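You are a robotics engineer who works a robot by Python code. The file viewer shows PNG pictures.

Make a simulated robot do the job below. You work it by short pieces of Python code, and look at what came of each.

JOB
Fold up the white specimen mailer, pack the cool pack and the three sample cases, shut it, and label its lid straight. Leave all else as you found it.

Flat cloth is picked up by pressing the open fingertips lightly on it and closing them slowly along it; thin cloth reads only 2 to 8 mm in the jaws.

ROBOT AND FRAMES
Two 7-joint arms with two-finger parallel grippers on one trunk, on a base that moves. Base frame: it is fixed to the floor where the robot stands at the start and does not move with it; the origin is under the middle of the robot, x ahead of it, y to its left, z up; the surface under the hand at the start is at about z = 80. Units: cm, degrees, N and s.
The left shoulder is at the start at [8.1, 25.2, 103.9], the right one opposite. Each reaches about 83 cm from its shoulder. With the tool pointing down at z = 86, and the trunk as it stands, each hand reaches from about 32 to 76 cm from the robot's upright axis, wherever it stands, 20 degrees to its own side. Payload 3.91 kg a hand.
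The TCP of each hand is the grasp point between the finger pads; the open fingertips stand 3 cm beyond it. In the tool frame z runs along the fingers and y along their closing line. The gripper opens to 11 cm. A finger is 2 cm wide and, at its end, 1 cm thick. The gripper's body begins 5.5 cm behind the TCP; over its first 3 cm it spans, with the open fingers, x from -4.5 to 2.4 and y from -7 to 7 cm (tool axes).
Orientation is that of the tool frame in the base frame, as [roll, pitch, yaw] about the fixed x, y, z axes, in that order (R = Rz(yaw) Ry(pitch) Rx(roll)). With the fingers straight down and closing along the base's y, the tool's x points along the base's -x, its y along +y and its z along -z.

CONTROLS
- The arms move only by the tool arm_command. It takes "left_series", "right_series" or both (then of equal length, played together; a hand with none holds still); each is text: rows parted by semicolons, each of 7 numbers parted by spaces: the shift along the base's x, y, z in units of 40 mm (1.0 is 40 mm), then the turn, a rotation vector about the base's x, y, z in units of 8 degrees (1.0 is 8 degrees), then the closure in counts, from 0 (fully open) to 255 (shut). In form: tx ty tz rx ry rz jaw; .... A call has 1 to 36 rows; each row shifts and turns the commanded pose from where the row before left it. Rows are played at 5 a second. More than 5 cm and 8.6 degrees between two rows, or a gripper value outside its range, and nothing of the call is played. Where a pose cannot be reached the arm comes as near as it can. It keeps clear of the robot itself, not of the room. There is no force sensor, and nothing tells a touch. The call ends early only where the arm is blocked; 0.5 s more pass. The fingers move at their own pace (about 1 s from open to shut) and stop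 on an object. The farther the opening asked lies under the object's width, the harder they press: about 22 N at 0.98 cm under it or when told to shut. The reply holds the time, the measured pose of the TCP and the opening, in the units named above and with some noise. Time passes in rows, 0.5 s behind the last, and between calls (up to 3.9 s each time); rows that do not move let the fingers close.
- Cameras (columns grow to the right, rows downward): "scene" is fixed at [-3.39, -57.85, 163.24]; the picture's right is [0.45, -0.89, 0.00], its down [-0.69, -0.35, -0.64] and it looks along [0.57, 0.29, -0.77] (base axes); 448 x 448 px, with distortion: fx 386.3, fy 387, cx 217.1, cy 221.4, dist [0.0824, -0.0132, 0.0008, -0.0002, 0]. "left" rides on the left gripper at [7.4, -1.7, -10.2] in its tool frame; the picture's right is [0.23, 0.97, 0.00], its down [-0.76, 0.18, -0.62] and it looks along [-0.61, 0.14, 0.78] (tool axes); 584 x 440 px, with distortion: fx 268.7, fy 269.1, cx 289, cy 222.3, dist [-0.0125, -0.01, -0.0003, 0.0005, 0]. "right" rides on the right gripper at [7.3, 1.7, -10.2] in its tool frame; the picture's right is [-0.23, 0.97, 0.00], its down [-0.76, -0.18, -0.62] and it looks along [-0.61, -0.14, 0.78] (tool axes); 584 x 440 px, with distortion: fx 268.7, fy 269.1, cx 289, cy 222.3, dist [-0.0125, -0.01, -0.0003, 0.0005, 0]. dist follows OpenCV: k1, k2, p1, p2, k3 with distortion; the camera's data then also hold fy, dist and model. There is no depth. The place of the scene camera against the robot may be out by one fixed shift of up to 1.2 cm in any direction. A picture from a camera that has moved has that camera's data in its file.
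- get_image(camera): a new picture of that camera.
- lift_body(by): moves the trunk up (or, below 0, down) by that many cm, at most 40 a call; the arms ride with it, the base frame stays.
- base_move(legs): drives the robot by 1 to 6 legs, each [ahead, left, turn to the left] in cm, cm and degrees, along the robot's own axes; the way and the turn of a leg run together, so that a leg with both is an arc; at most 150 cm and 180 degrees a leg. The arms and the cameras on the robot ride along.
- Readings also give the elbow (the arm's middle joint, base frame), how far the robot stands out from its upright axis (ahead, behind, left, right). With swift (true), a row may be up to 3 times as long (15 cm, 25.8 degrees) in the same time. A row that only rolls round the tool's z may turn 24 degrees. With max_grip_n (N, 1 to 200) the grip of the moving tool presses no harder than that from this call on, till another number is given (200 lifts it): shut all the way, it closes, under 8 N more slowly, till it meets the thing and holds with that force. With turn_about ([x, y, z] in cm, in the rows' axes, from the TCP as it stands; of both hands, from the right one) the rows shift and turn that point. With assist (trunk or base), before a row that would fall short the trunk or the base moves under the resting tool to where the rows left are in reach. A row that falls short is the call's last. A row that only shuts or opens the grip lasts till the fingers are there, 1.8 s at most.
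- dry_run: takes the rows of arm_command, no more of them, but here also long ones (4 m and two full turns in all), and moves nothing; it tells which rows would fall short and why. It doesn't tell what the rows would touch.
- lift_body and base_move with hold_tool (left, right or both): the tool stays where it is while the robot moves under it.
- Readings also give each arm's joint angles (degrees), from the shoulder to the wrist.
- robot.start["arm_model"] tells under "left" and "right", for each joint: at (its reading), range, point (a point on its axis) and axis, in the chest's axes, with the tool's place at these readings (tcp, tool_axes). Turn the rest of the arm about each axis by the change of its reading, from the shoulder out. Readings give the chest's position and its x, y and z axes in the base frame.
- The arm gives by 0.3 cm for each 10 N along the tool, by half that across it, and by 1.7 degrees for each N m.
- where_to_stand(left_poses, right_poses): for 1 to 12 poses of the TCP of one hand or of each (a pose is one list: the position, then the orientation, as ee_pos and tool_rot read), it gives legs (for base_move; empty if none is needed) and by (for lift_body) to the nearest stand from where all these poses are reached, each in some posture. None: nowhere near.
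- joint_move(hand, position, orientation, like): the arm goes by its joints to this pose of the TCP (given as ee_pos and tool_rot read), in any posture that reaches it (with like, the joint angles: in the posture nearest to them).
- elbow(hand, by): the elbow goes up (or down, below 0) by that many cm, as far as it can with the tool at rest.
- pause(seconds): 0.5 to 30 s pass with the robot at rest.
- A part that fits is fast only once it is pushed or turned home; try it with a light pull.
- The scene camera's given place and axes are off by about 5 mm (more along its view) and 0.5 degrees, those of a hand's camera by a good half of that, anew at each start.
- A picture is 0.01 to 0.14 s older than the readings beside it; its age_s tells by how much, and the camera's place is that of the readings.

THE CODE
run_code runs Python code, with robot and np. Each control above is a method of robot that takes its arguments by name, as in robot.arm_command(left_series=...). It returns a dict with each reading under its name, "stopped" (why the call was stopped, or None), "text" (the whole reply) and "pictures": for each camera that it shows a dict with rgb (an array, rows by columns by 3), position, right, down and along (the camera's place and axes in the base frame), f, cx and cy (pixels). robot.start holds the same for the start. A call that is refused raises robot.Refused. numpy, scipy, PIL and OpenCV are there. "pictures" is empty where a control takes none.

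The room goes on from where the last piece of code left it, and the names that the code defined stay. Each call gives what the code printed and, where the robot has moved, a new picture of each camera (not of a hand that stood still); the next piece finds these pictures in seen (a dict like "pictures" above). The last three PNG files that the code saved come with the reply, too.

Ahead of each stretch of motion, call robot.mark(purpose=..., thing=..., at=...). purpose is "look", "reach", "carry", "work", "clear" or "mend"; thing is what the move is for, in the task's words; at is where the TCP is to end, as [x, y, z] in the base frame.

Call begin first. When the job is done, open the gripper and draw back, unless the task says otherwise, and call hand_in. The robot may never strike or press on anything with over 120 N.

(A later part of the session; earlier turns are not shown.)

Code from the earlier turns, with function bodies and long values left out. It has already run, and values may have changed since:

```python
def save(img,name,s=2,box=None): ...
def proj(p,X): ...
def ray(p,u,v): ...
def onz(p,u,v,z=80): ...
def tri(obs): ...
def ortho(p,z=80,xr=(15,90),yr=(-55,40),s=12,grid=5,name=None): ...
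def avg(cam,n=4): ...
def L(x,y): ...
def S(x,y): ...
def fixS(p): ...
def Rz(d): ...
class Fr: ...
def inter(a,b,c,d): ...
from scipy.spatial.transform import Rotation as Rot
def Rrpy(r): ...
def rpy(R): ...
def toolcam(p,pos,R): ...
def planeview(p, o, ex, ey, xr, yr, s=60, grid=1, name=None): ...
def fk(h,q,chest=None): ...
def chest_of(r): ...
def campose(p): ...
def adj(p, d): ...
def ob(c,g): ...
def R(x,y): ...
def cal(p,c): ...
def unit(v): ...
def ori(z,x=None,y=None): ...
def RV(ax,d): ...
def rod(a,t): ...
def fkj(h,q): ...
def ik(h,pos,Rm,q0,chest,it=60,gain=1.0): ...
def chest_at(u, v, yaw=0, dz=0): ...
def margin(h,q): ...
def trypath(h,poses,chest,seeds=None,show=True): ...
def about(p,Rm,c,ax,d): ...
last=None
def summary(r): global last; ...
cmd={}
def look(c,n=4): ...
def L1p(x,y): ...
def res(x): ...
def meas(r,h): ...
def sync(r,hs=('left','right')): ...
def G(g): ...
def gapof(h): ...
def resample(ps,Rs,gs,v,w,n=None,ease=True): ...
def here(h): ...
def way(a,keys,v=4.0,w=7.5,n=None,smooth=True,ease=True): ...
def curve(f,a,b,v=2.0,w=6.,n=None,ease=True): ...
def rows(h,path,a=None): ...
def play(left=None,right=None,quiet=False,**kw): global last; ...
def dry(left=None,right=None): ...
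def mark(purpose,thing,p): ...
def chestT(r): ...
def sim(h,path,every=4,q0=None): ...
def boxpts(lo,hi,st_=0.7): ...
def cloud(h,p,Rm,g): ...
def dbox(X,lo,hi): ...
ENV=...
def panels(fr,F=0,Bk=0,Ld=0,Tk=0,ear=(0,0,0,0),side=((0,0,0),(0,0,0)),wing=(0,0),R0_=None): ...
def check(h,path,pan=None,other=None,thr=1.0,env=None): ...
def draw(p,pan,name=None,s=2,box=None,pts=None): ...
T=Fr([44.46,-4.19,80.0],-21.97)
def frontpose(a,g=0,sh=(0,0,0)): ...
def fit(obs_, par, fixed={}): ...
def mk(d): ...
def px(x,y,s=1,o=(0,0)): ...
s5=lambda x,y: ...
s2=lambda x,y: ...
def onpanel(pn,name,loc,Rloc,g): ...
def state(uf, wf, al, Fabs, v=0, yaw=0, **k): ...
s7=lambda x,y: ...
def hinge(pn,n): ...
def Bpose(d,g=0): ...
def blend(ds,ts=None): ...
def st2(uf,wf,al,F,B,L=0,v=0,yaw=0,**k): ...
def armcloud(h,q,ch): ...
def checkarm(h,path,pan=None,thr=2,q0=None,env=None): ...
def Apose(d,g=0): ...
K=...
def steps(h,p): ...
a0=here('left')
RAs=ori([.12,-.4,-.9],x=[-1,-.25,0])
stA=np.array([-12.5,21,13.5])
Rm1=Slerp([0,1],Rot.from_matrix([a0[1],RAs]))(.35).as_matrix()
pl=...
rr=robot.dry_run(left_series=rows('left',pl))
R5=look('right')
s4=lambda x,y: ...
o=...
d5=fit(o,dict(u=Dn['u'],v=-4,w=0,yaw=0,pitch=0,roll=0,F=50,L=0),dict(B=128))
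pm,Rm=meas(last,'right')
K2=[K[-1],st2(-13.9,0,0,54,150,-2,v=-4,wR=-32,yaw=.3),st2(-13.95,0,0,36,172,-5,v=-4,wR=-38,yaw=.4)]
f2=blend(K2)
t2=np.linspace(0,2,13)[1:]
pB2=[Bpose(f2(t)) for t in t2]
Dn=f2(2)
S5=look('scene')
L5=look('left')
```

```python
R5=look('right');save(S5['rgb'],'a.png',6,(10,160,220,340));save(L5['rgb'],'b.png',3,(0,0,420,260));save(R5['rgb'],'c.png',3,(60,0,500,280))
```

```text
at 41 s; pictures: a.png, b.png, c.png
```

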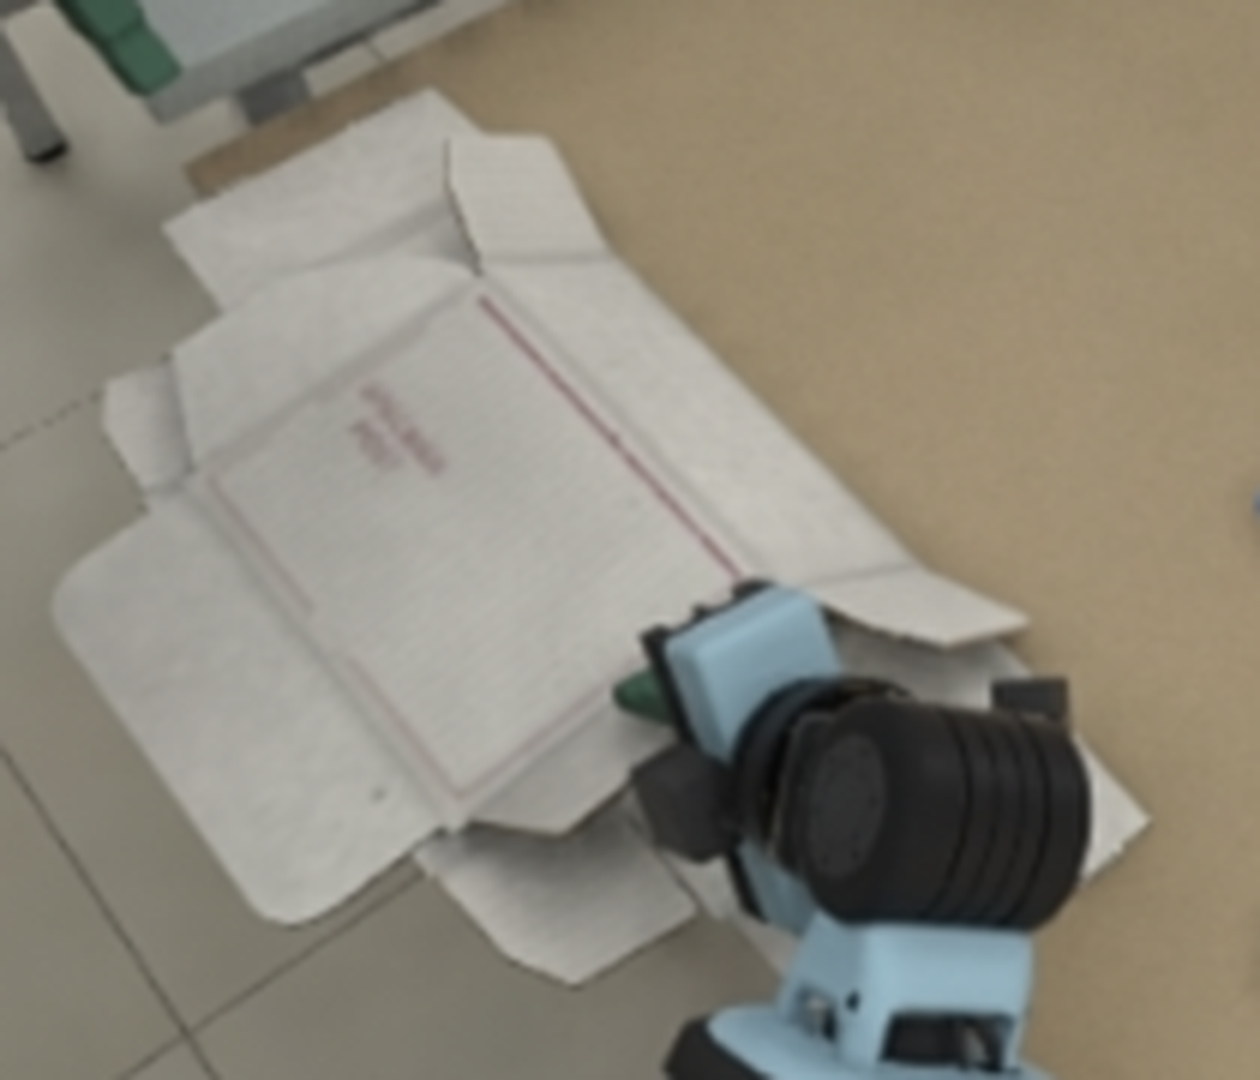

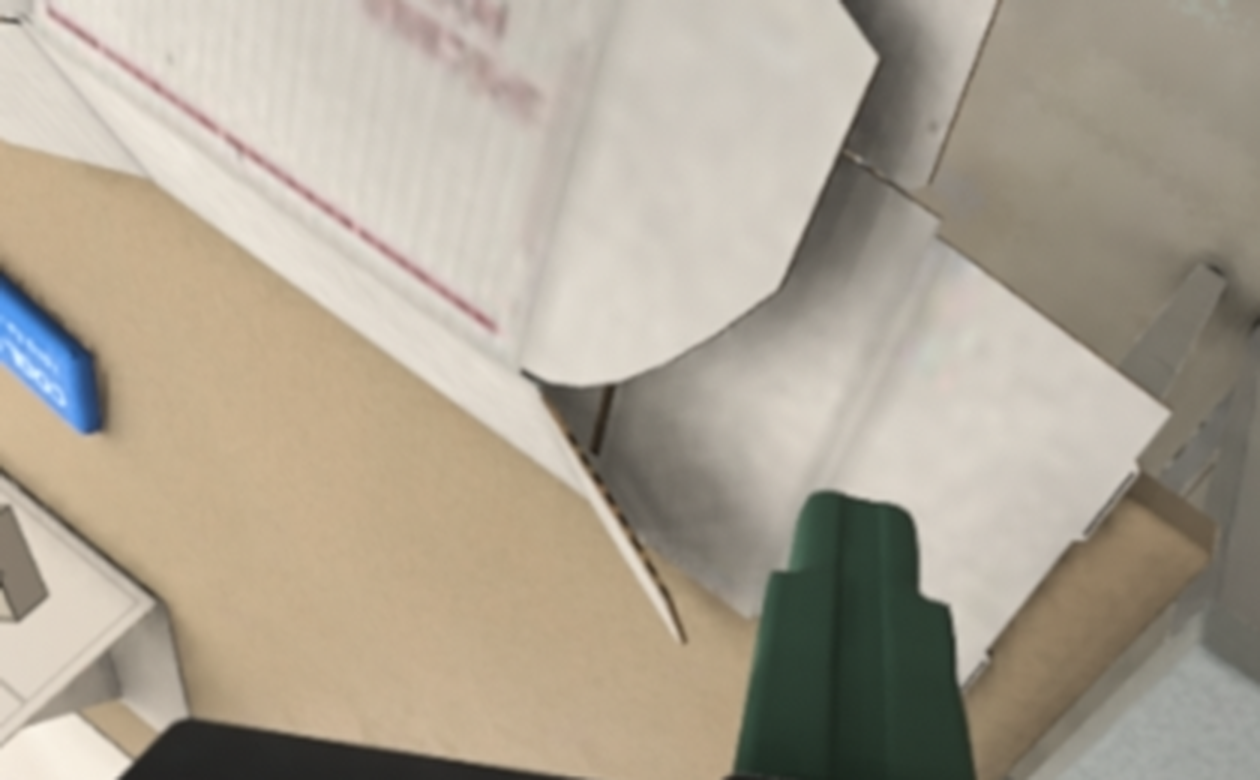

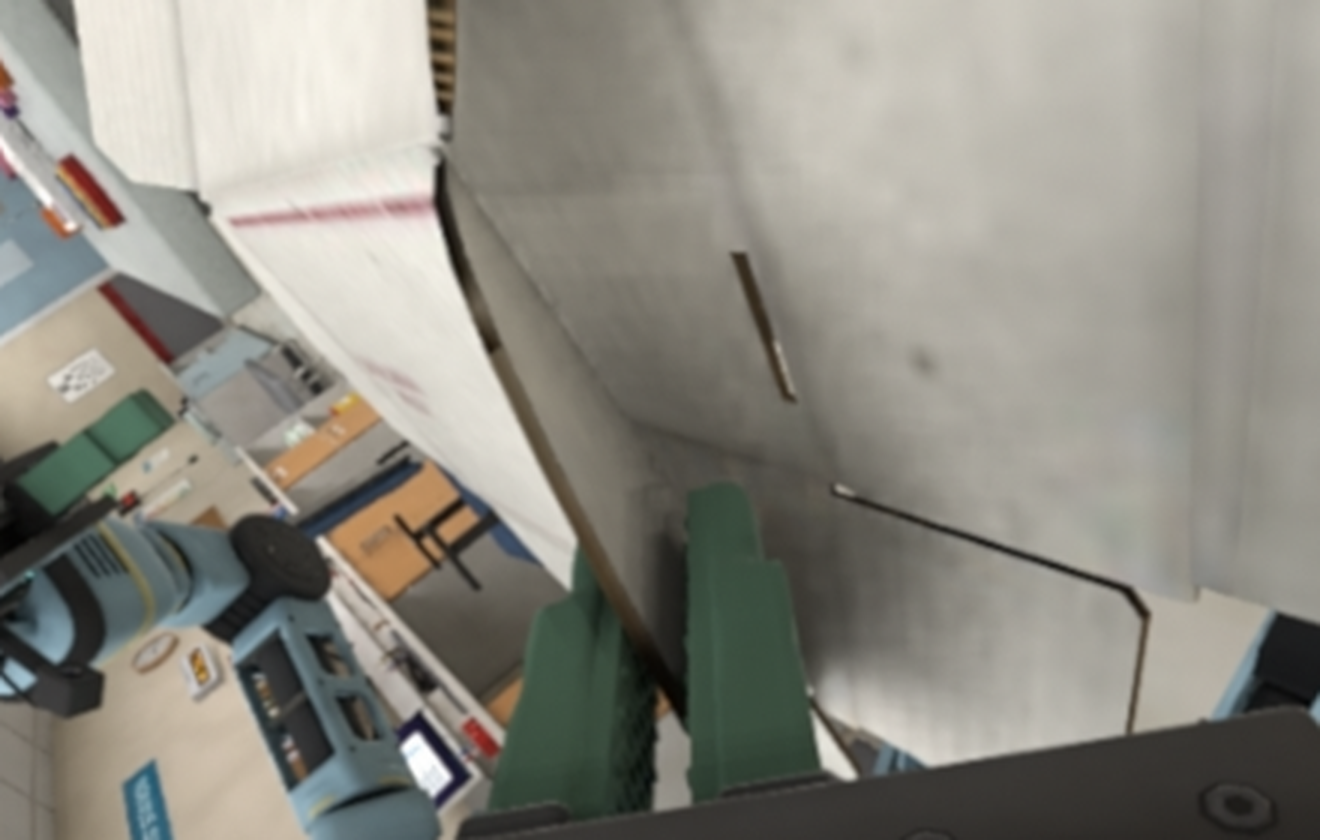

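```python
s6=lambda x,y:px(x,y,6,(10,160));s3=lambda x,y:px(x,y,3);r3=lambda x,y:px(x,y,3,(60,0))
o=[(S5,s6(432,88),'innerL',(7.11,7.2)),(S5,s6(163,229),'innerL',(-7.11,7.2)),(S5,s6(1152,822),'innerR',(7.11,-7.2)),(S5,s6(481,272),'lid',(.3,11.1)),(S5,s6(172,355),'wingL',(12.2,6.7)),(S5,s6(445,832),'lid',(15,-10.7)),
(S5,s6(1030,622),'bearR',(.3,-7.25)),(S5,s6(945,645),'bearR',(5.7,-7.25)),(S5,s6(447,140),'bearL',(5.7,7.25)),(S5,s6(575,986),'fearR',(-5.7,-7.25)),(S5,s6(565,833),'wingR',(12.2,-6.7)),(S5,s6(915,568),'back',(0,-11.8)),
(L5,s3(1170,412),'innerL',(-7.11,7.2)),(L5,s3(523,372),'lid',(.3,11.1)),(L5,s3(878,57),'wingL',(12.2,6.7)),(L5,s3(780,290),'wingL',(6.7,6.7)),(L5,s3(683,642),'bearL',(.3,7.25)),(L5,s3(150,178),'back',(0,-11.8)),
(R5,r3(739,253),'floor',(-2.5,-11.42,.1)),(R5,r3(792,401),'floor',(-5.6,-11.42,.1)),(R5,r3(833,488),'floor',(-7.85,-11.86,.1)),(R5,r3(1197,598),'outerR',(-7.8,-7.55,.1)),(R5,r3(441,155),'lid',(.3,-11.1))]
d5=fit(o,dict(u=-6.3,v=-4,yaw=0,F=30,B=150,L=20,eBL=-40,eBR=-40,wR=-38,wL=0))
draw(S5,mk(d5),'b.png',s=6,box=(10,160,220,340));
```

```text
{'u': -6.76, 'v': -3.94, 'yaw': 0.65, 'F': 15.85, 'B': 144.26, 'L': 44.76, 'eBL': -20.2, 'eBR': -21.09, 'wR': -35.97, 'wL': -3.31} res [ 0.8 -0.2 -0.2 -0.6 -1.1  0.7 -0.4  0.1 -1.4 -1.8 -0.1 -0.6  1.1  0.3 -0.6 -0.3  0.6 -1.6 -1.  -0.  -2.8  1.4  0.4  0.3  0.2  0.3 -0.7 -1.   3.8 -0.8  0.
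  0.6  1.6  1.4  2.8 -1.5  3.  -1.8  1.8 -2.2  2.3 -1.  -0.3  1.7 -0.3 -0.7]
at 41 s; pictures: b.png
```

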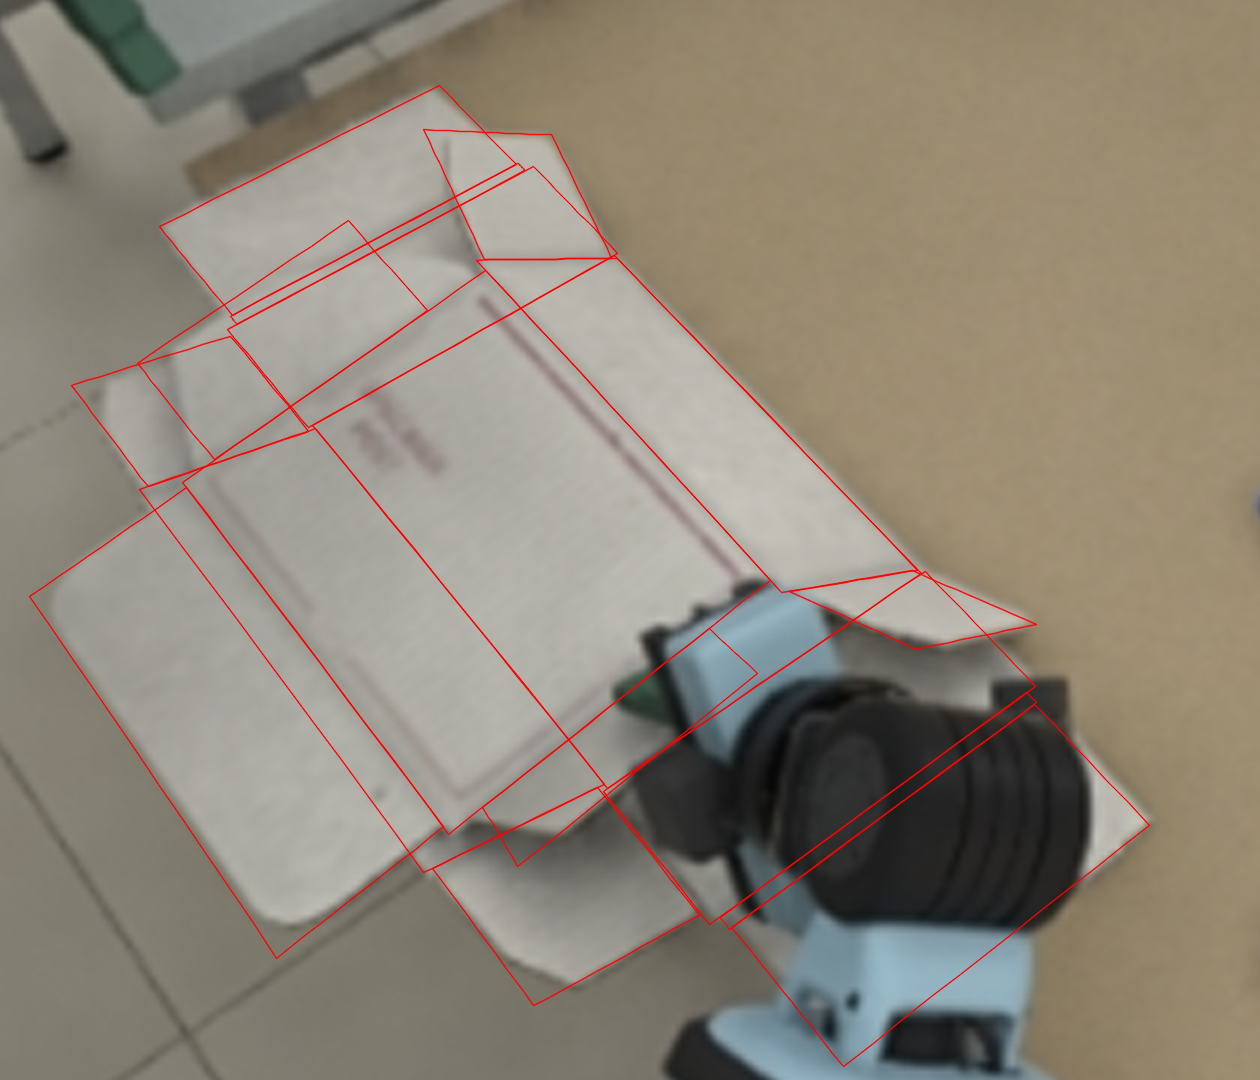

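```python
K3=[K2[-1],st2(-14.2,0,0,54,146,2,v=-4,wR=-32,yaw=.5),st2(-14.3,0.1,0,54,115,2,v=-4,wR=-20,yaw=.5),st2(-14.3,0.1,0,54,84,0,v=-4,wR=-8,yaw=.5)]
f3=blend(K3);t3=np.linspace(0,3,17)[1:];pB3=[Bpose(f3(t)) for t in t3]
check('right',pB3,lambda i:mk(f3(t3[i])),thr=1.5);checkarm('right',pB3,lambda i:mk(f3(t3[i])));print(steps('right',pB3))
mark('work','stand back wall up',pB3[-1][0])
r=play(right=pB3)
Dn=f3(3);S5=look('scene');L5=look('left');R5=look('right');draw(S5,mk(Dn),'a.png',s=4,box=(0,100,250,350));draw(L5,mk(Dn),'c.png');
```

```text
right near: {'finger-wingR': '-0.10@1(0-15)'}
right arm near: {}
(np.float64(1.2705496110434777), np.float64(6.7538070659012295))
left T-pos [-12.63  20.94  13.46] z[ 0.12 -0.41 -0.91] x[-0.97 -0.25 -0.01] gap 0.00 q[  91.   58.  -36.  121.  -84.   96. -109.] | err [-0.13 -0.06 -0.04] 0.3deg
right T-pos [  3.19 -19.86  14.13] z[-0.14  0.99  0.03] x[-0.1   0.02 -1.  ] gap 0.25 q[ 84.  23. -21.  64. 124. -89. -66.] | err [ 0.02 -0.06  0.28] 1.0deg
t 44.7 stopped None robot [-57.78  -4.29] 0.2699999999999996 chest z 104.86
TEXT ["right joints allow a turn about the tool's z of: [250.0, -110.0]"]
at 45 s; pictures: scene, right, a.png, c.png
```

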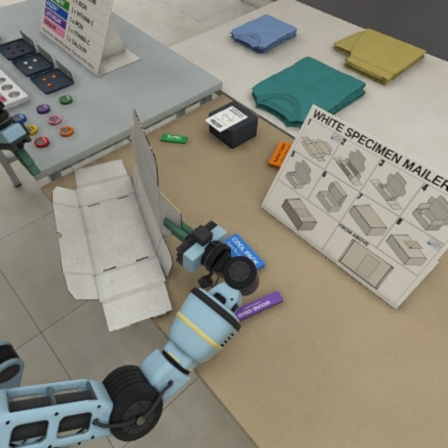

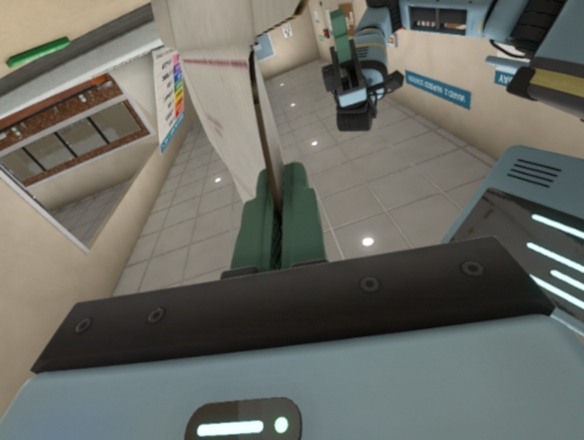

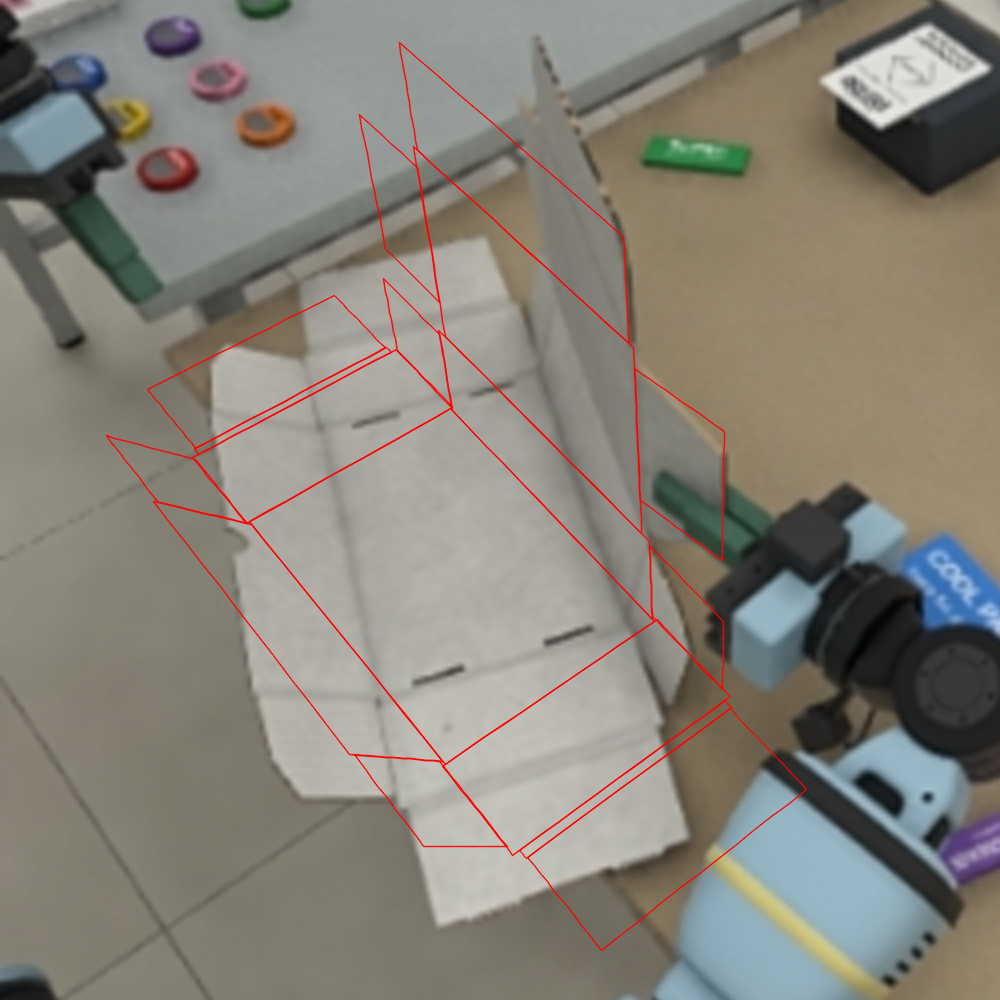

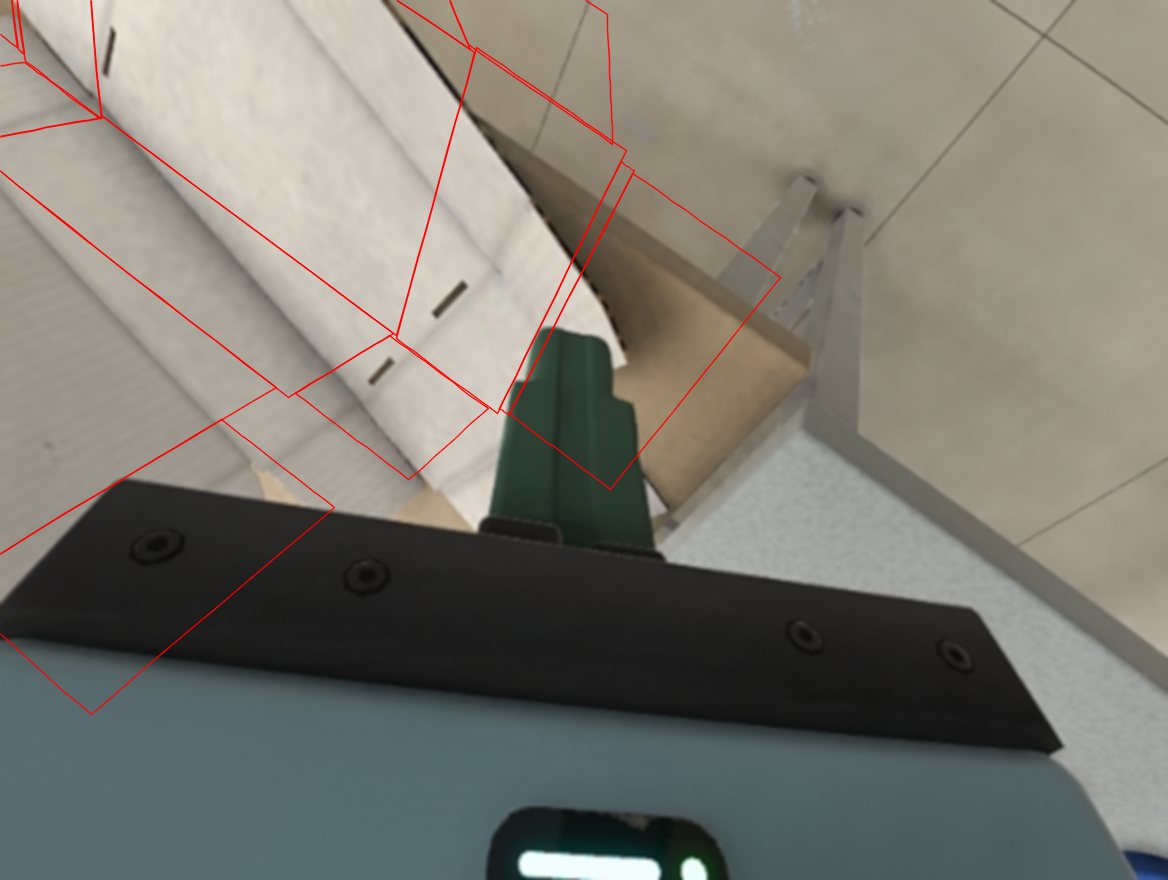

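```python
s4=lambda x,y:px(x,y,4,(0,100))
o=[(S5,s4(413,684),'floor',(-5.6,-11.42,.1)),(S5,s4(464,668),'floor',(-2.5,-11.42,.1)),(S5,s4(544,642),'floor',(2.5,-11.42,.1)),(S5,s4(593,629),'floor',(5.6,-11.42,.1)),(S5,s4(353,426),'floor',(-5.6,11.42,.1)),(S5,s4(514,383),'floor',(5.6,11.42,.1)),
(S5,s4(438,926),'innerR',(-7.11,-7.2)),(S5,s4(689,838),'innerR',(7.11,-7.2)),(S5,s4(486,237),'innerL',(7.11,7.2)),(S5,s4(303,797),'fearR',(-5.7,-7.25)),(S5,s4(228,345),'fearL',(-5.7,7.25)),(S5,s4(246,537),'front',(-6.5,0)),
(S5,s4(670,712),'bearR',(.3,-7.25)),(S5,s4(690,650),'bearR',(5.7,-7.25)),(S5,s4(726,440),'wingR',(12.2,-6.7)),(S5,s4(722,525),'wingR',(6.7,-6.7)),(S5,s4(645,540),'lid',(.3,-11.1)),(S5,s4(519,100),'wingL',(12.2,6.7)),
(L5,s2(465,284),'floor',(-5.6,11.42,.1)),(L5,s2(434,316),'floor',(-2.5,11.42,.1)),(L5,s2(391,360),'floor',(2.5,11.42,.1)),(L5,s2(371,383),'floor',(5.6,11.42,.1)),(L5,s2(113,30),'floor',(2.5,-11.42,.1)),(L5,s2(106,75),'floor',(5.6,-11.42,.1)),(L5,s2(627,363),'fearL',(-5.7,7.25)),(L5,s2(251,465),'lid',(.3,11.1))]
d6=fit(o,dict(u=-3,v=-4,w=0,pitch=0,roll=0,yaw=-20,F=30,B=70,L=10,eBR=-10,wR=-30),dict(eBL=-10))
draw(S5,mk(d6),'a.png',s=5,box=(30,100,230,350));draw(L5,mk(d6),'c.png');draw(R5,mk(d6),'b.png');
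```

```text
{'eBL': -10.0, 'u': -3.67, 'v': -1.52, 'w': 0.3, 'pitch': 0.19, 'roll': -1.41, 'yaw': -19.91, 'F': 35.15, 'B': 72.51, 'L': 12.39, 'eBR': -6.05, 'wR': -26.73} res [ 0.  -0.4  0.1 -0.3  0.3 -0.   0.2 -0.5  0.2 -0.3 -0.1  0.1 -0.2 -0.1  0.3 -0.3  0.3  1.1 -0.4  0.1 -0.5 -0.3  0.2  1.3  0.3 -0.5 -0.2  0.8 -0.3  3.   0.5
 -1.2  0.1 -2.4  0.  -2.3 -0.2 -0.3  0.  -0.3  0.7 -0.4 -0.3 -0.3  0.6 -0.2 -0.1 -0.   0.1  0.5 -0.3 -0.2]
at 45 s; pictures: a.png, c.png, b.png
```

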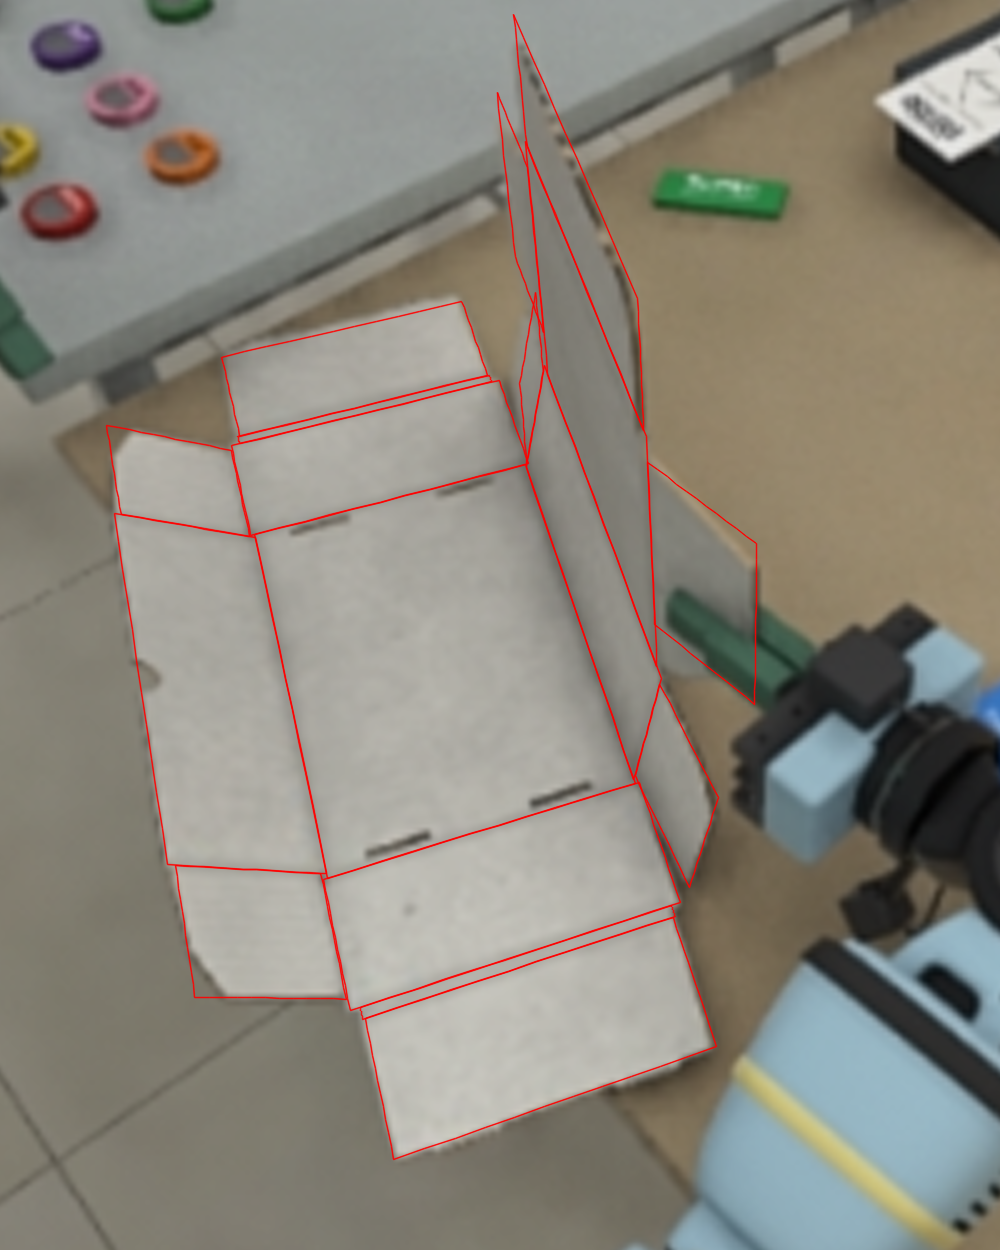

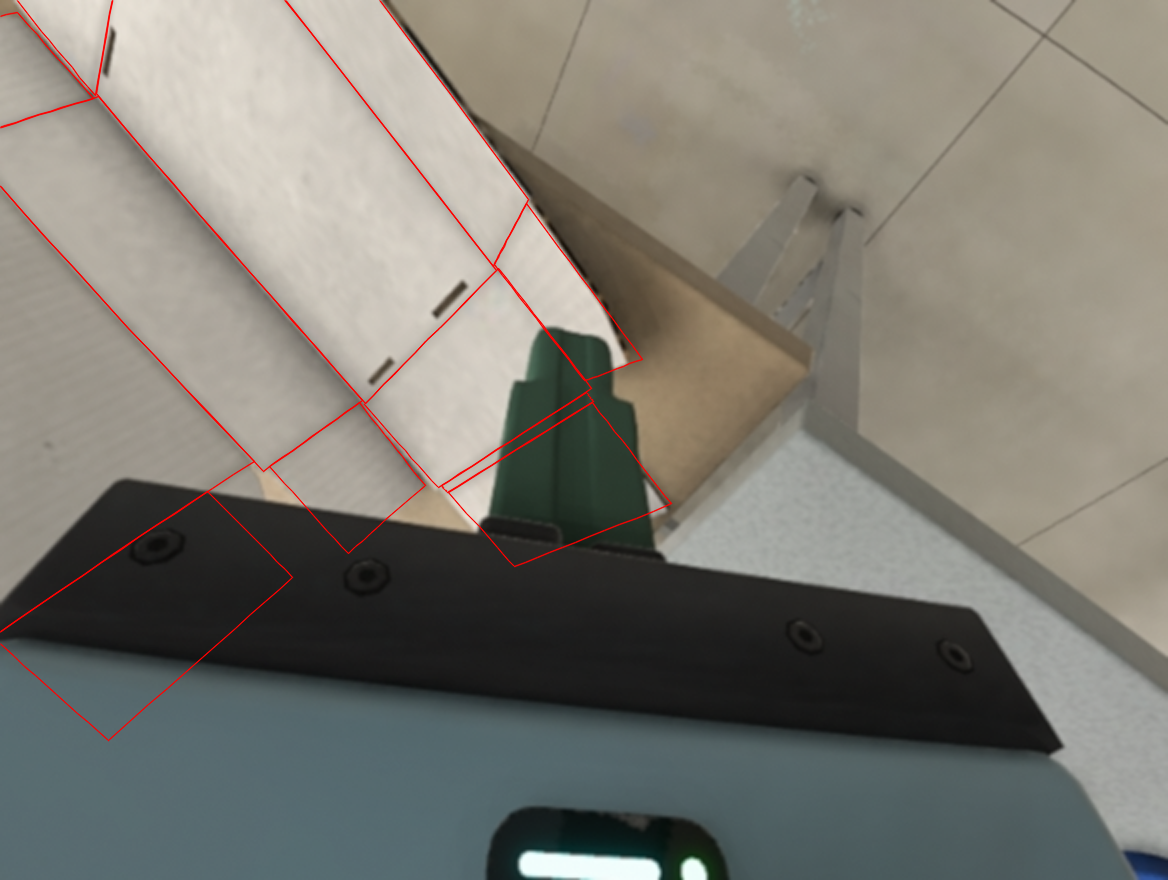

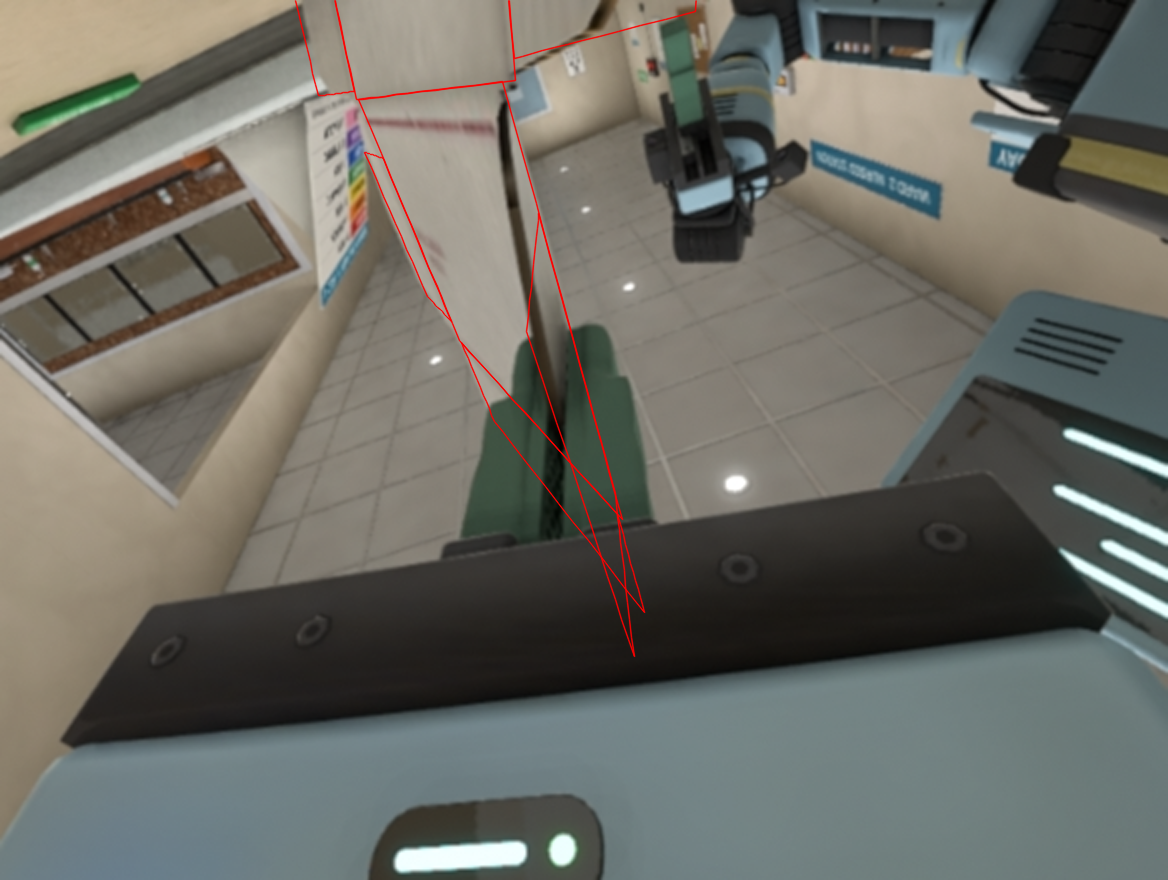

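```python
Rm,o_,_,_=mk(d6)['wingR'];locB=(cmd['right'][0]-o_)@Rm;RB=Rm.T@cmd['right'][1];print(locB,rpy(RB))
def BF(d): return Fr([d['u'],d['v'],0],d['yaw'])
def tippose(fr,tip,z,x,g=0,low=None):
    # fingertip centre at tip (box frame); low: put lowest finger point at this height
    Rm=fr.R@ori(z,x=x);p=fr.w(tip)-3*Rm[:,2]
    if low is not None: p[2]+=low-cloud('left',p,Rm,g)['finger'][:,2].min()
    return p,Rm,g
fb=BF(d6)
zH=[.12,-.28,-.95];xH=[-1,0,0]
hold=tippose(fb,[2.8,5.5,0],zH,xH,low=-.15);hold0=tippose(fb,[2.8,5.5,0],zH,xH,low=1.0)
pl=way(here('left'),[(hold0[0]+[-2,3,9],hold0[1]),hold0],v=3.5)+way(hold0,[hold],v=.5)
check('left',pl,mk(d6),other=[here('right')],thr=2);sim('left',pl,0);checkarm('left',pl,mk(d6))
d7=dict(d6,w=0,roll=0,pitch=0,B=83,L=-24)
f4=blend([d6,d7]);t4=np.linspace(0,1,7)[1:];pB4=[Bpose(f4(t)) for t in t4]
check('right',pB4,lambda i:mk(f4(t4[i])),other=[hold],thr=2);print(steps('right',pB4));dry(left=pl,right=[here('right')]*len(pl)+pB4)
```

```text
[ 6.19 -4.74 -0.09] [  88.28   -0.6  -179.53]
left near: {'finger-table': '-0.15@13(9-13)', 'finger-floor': '-0.10@12(9-13)'}
left min margin 17 max err 0.00
left arm near: {}
right near: {'finger-lid': '1.69@1(0-5)', 'finger-wingR': '-0.10@3(0-5)', 'cam-table': '-0.84@5(1-5)', 'wrist-swab': '-1.07@5(3-5)', 'wrist-table': '1.23@5(5-5)'}
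(np.float64(0.45699429805777886), np.float64(4.290933426653456))
20 rows: every row is in reach
at 45 s; pictures: scene
```

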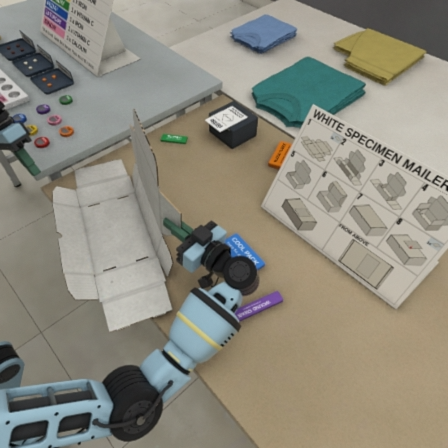

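```python
d7=dict(d6,w=0,roll=0,pitch=0,B=83,L=-20,wR=-4)
f4=blend([d6,d7]);t4=np.linspace(0,1,8)[1:];pB4=[Bpose(f4(t)) for t in t4]
check('right',pB4,lambda i:mk(f4(t4[i])),other=[hold],thr=2.5);checkarm('right',pB4,lambda i:mk(f4(t4[i])));print(steps('right',pB4));dry(right=pB4)
mark('reach','hold mailer floor down',hold[0])
a0=here('right')
r=play(left=pl,right=[a0]*(len(pl)-5)+way(a0,[(a0[0]-[0,0,.5],)],n=4))
L6=look('left');S6=look('scene');draw(L6,mk(dict(d6,w=0,roll=0)),'a.png');
```

```text
right near: {'finger-lid': '1.69@0(0-6)', 'finger-wingR': '-0.10@5(0-6)', 'cam-table': '2.31@3(2-4)'}
right arm near: {'swab': '1.9@1', 'table': '0.3@4'}
(np.float64(0.25381859890554415), np.float64(4.477873264545409))
7 rows: every row is in reach
left T-pos [0.49 3.64 3.43] z[ 0.01 -0.31 -0.95] x[-0.94  0.31 -0.11] gap 0.00 q[ 104.   22.  -62.   83. -101.   92. -145.] | err [-0.3   0.02  0.33] 0.5deg
right T-pos [  3.26 -19.96  13.52] z[-0.14  0.99  0.03] x[-0.1   0.01 -1.  ] gap 0.25 q[ 84.  23. -21.  64. 124. -89. -67.] | err [ 0.09 -0.16  0.17] 1.0deg
t 47.8 stopped None robot [-57.78  -4.29] 0.2699999999999996 chest z 104.81
TEXT ["left joints allow a turn about the tool's z of: [20.0, -330.0]", "right joints allow a turn about the tool's z of: [250.0, -110.0]"]
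at 48 s; pictures: scene, right, left, a.png
```

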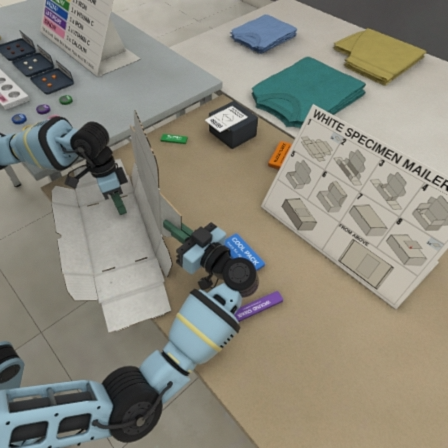

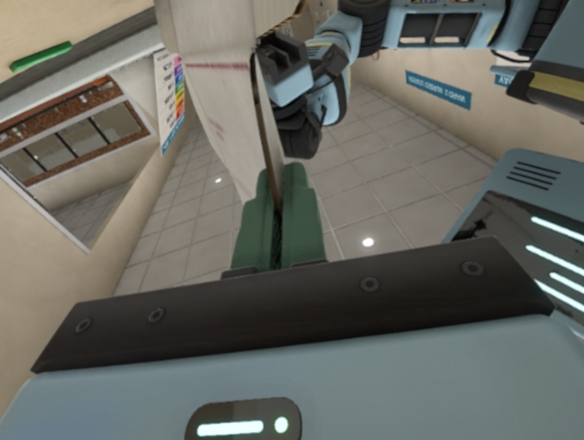

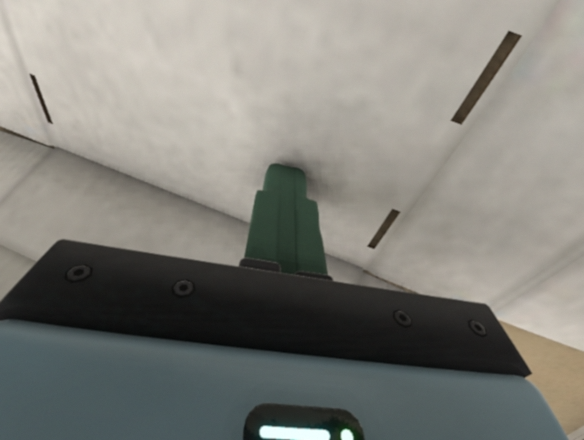

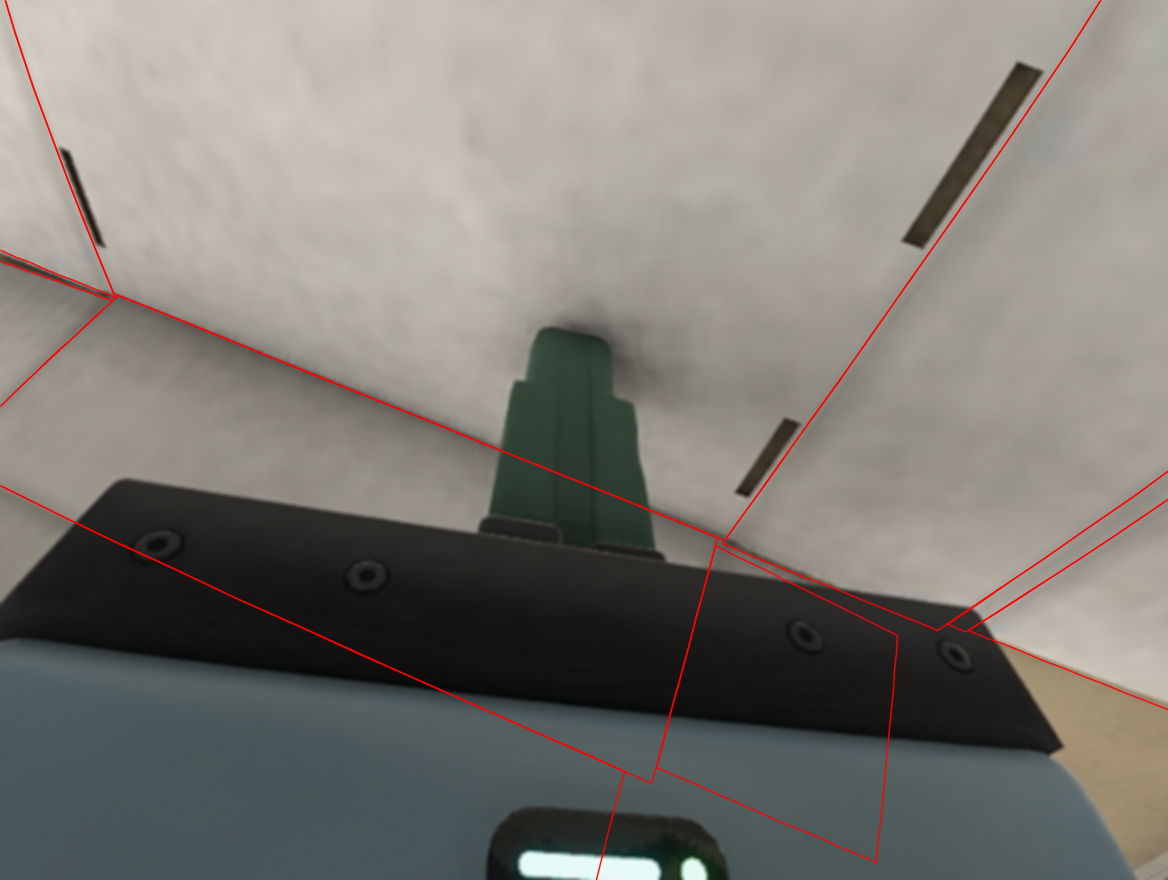

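```python
print(T.l(last['right_elbow']))
for c,rad in armcloud('right',last['right_joint angles'],chestT(last))[:8]: print(c,rad,dbox(c[None],*ENV['table'])-rad)
d6b=dict(d6,w=0,roll=0,pitch=0)
Rm,o_,_,_=mk(d6b)['wingR'];locB=(cmd['right'][0]-o_)@Rm;RB=Rm.T@cmd['right'][1];print(locB,rpy(RB))
d7=dict(d6b,B=83,L=-20,wR=-6)
f4=blend([d6b,d7]);pB4=[Bpose(f4(t)) for t in t4]
sim('right',pB4,2);checkarm('right',pB4,lambda i:mk(f4(t4[i])),thr=3)
```

```text
[-24.07 -41.5    5.65]
[  2.04 -39.33  11.72] 5.2 [6.52]
[ -1.73 -39.87  10.49] 6.6 [3.89]
[ -4.56 -40.29   9.57] 6.7 [2.87]
[ -7.38 -40.7    8.65] 6.2 [2.45]
[-11.15 -41.24   7.43] 5 [2.43]
[-14.92 -41.79   6.2 ] 4.2 [2.93]
[-18.69 -42.34   4.97] 4.2 [4.62]
[-24.13 -41.49   5.94] 6.0 [8.05]
[ 6.32 -4.46 -0.27] [  88.39   -1.41 -178.37]
   0 [ 82.  24. -21.  68. 124. -86. -62.] e0.0 elbow [-25. -42.   5.]
   2 [ 77.  25. -19.  75. 122. -78. -54.] e0.0 elbow [-27. -43.   3.]
   4 [ 73.  27. -17.  81. 120. -71. -45.] e0.0 elbow [-28. -44.   2.]
   6 [ 70.  28. -17.  88. 116. -64. -35.] e0.0 elbow [-30. -45.   1.]
right min margin 29 max err 0.00
right arm near: {'table': '0.3@4', 'swab': '1.5@1'}
at 48 s; pictures: none, as the robot has not moved
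```

```python
for L_,wr in((-12,-12),(-12,-4),(-12,4),(-20,4),(-6,-10),(-6,-20)):
    d7=dict(d6b,B=83,L=L_,wR=wr);f4=blend([d6b,d7]);pB4=[Bpose(f4(t)) for t in t4];print(L_,wr)
    check('right',pB4,lambda i:mk(f4(t4[i])),thr=2);checkarm('right',pB4,lambda i:mk(f4(t4[i])),thr=3)
```

```text
-12 -12
right near: {'finger-lid': '1.40@0(0-6)', 'finger-wingR': '-0.06@2(0-6)'}
right arm near: {'table': '0.3@6', 'swab': '1.6@1'}
-12 -4
right near: {'finger-lid': '1.40@0(0-6)', 'finger-wingR': '-0.06@2(0-6)'}
right arm near: {'table': '0.8@4', 'swab': '1.8@0'}
-12 4
right near: {'finger-lid': '1.40@0(0-6)', 'finger-wingR': '-0.06@6(0-6)'}
right arm near: {'table': '1.1@2', 'swab': '1.9@0'}
-20 4
right near: {'finger-lid': '1.40@0(0-6)', 'finger-wingR': '-0.06@1(0-6)'}
right arm near: {'table': '0.8@3', 'swab': '1.7@0'}
-6 -10
right near: {'finger-lid': '1.40@0(0-6)', 'finger-wingR': '-0.06@2(0-6)'}
right arm near: {'table': '0.9@5', 'swab': '1.9@0'}
-6 -20
right near: {'finger-lid': '1.39@0(0-6)', 'finger-wingR': '-0.06@6(0-6)'}
right arm near: {'table': '0.9@6', 'swab': '1.6@3'}
at 48 s; pictures: none, as the robot has not moved
```

```python
d7=dict(d6b,B=83,L=-18,wR=-6);f4=blend([d6b,d7]);pB4=[Bpose(f4(t)) for t in t4]
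mark('work','lean mailer lid back',pB4[-1][0])
r=robot.elbow(hand='right',by=7);summary(r);print(T.l(r['right_elbow']))
check('right',pB4,lambda i:mk(f4(t4[i])),thr=2);checkarm('right',pB4,lambda i:mk(f4(t4[i])),thr=3)
```

```text
left T-pos [0.52 3.68 3.4 ] z[ 0.01 -0.31 -0.95] x[-0.94  0.31 -0.11] gap 0.00 q[ 103.   23.  -62.   83. -102.   91. -145.] | err [-0.27  0.07  0.3 ] 0.4deg
right T-pos [  3.17 -19.79  13.56] z[-0.15  0.99  0.03] x[-0.1   0.01 -1.  ] gap 0.25 q[ 97.  37. -58.  64. 155. -77. -82.] | err [0.   0.01 0.21] 0.9deg
t 49.4 stopped None robot [-57.77  -4.29] 0.2699999999999996 chest z 105.04
[-23.71 -46.85  12.85]
right near: {'finger-lid': '1.40@0(0-6)', 'finger-wingR': '-0.06@6(0-6)'}
right arm near: {}
at 49 s; pictures: scene
```

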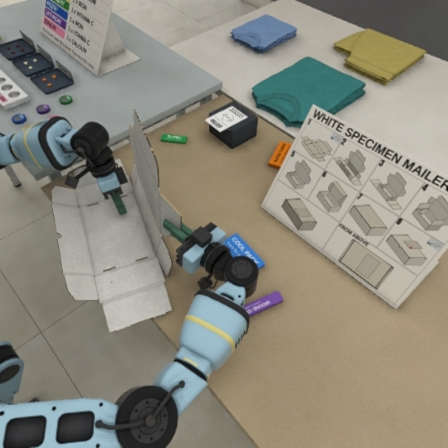

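```python
dry(right=pB4)
r=play(right=pB4)
e=pB4[-1]
d8=dict(d7,B=79,L=-9,wR=-4)
out=(e[0]-7*e[1][:,2]+[-.5,0,2.5],e[1],4)
pr=[(e[0],e[1],4)]+way((e[0],e[1],4),[out],v=3)
check('right',pr,mk(d8),thr=1.5);checkarm('right',pr,mk(d8))
mark('clear','mailer lid wing',out[0])
r=play(right=pr)
L6=look('left');S6=look('scene');R6=look('right');draw(S6,mk(d8),'a.png',s=5,box=(30,100,230,350));draw(R6,mk(d8),'b.png');draw(L6,mk(d8),'c.png');
```

```text
7 rows: every row is in reach
left T-pos [0.67 3.82 3.56] z[ 0.01 -0.3  -0.95] x[-0.94  0.31 -0.11] gap 0.00 q[ 103.   23.  -62.   83. -102.   92. -145.] | err [-0.12  0.2   0.46] 0.5deg
right T-pos [  2.36 -20.11  13.11] z[0.22 0.97 0.04] x[-0.41  0.13 -0.9 ] gap 0.25 q[ 80.  44. -42.  88. 142. -49. -51.] | err [ 0.13 -0.07  0.15] 1.2deg
t 51.1 stopped None robot [-57.77  -4.29] 0.2699999999999996 chest z 104.94
TEXT ["right joints allow a turn about the tool's z of: [230.0, -140.0]"]
right near: {'finger-wingR': '1.18@0(0-3)'}
right arm near: {}
left T-pos [0.73 3.77 3.34] z[ 0.01 -0.3  -0.95] x[-0.94  0.31 -0.11] gap 0.00 q[ 103.   23.  -62.   83. -102.   91. -145.] | err [-0.05  0.15  0.24] 0.4deg
right T-pos [  0.34 -26.87  15.24] z[0.21 0.98 0.03] x[-0.43  0.12 -0.9 ] gap 4.04 q[ 75.  50. -33.  90. 143. -57. -48.] | err [ 0.1   0.01 -0.01] 0.2deg
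t 53.7 stopped None robot [-57.77  -4.29] 0.2699999999999996 chest z 104.94
TEXT ["right joints allow a turn about the tool's z of: [230.0, -140.0]"]
at 54 s; pictures: scene, right, a.png, b.png, c.png
```

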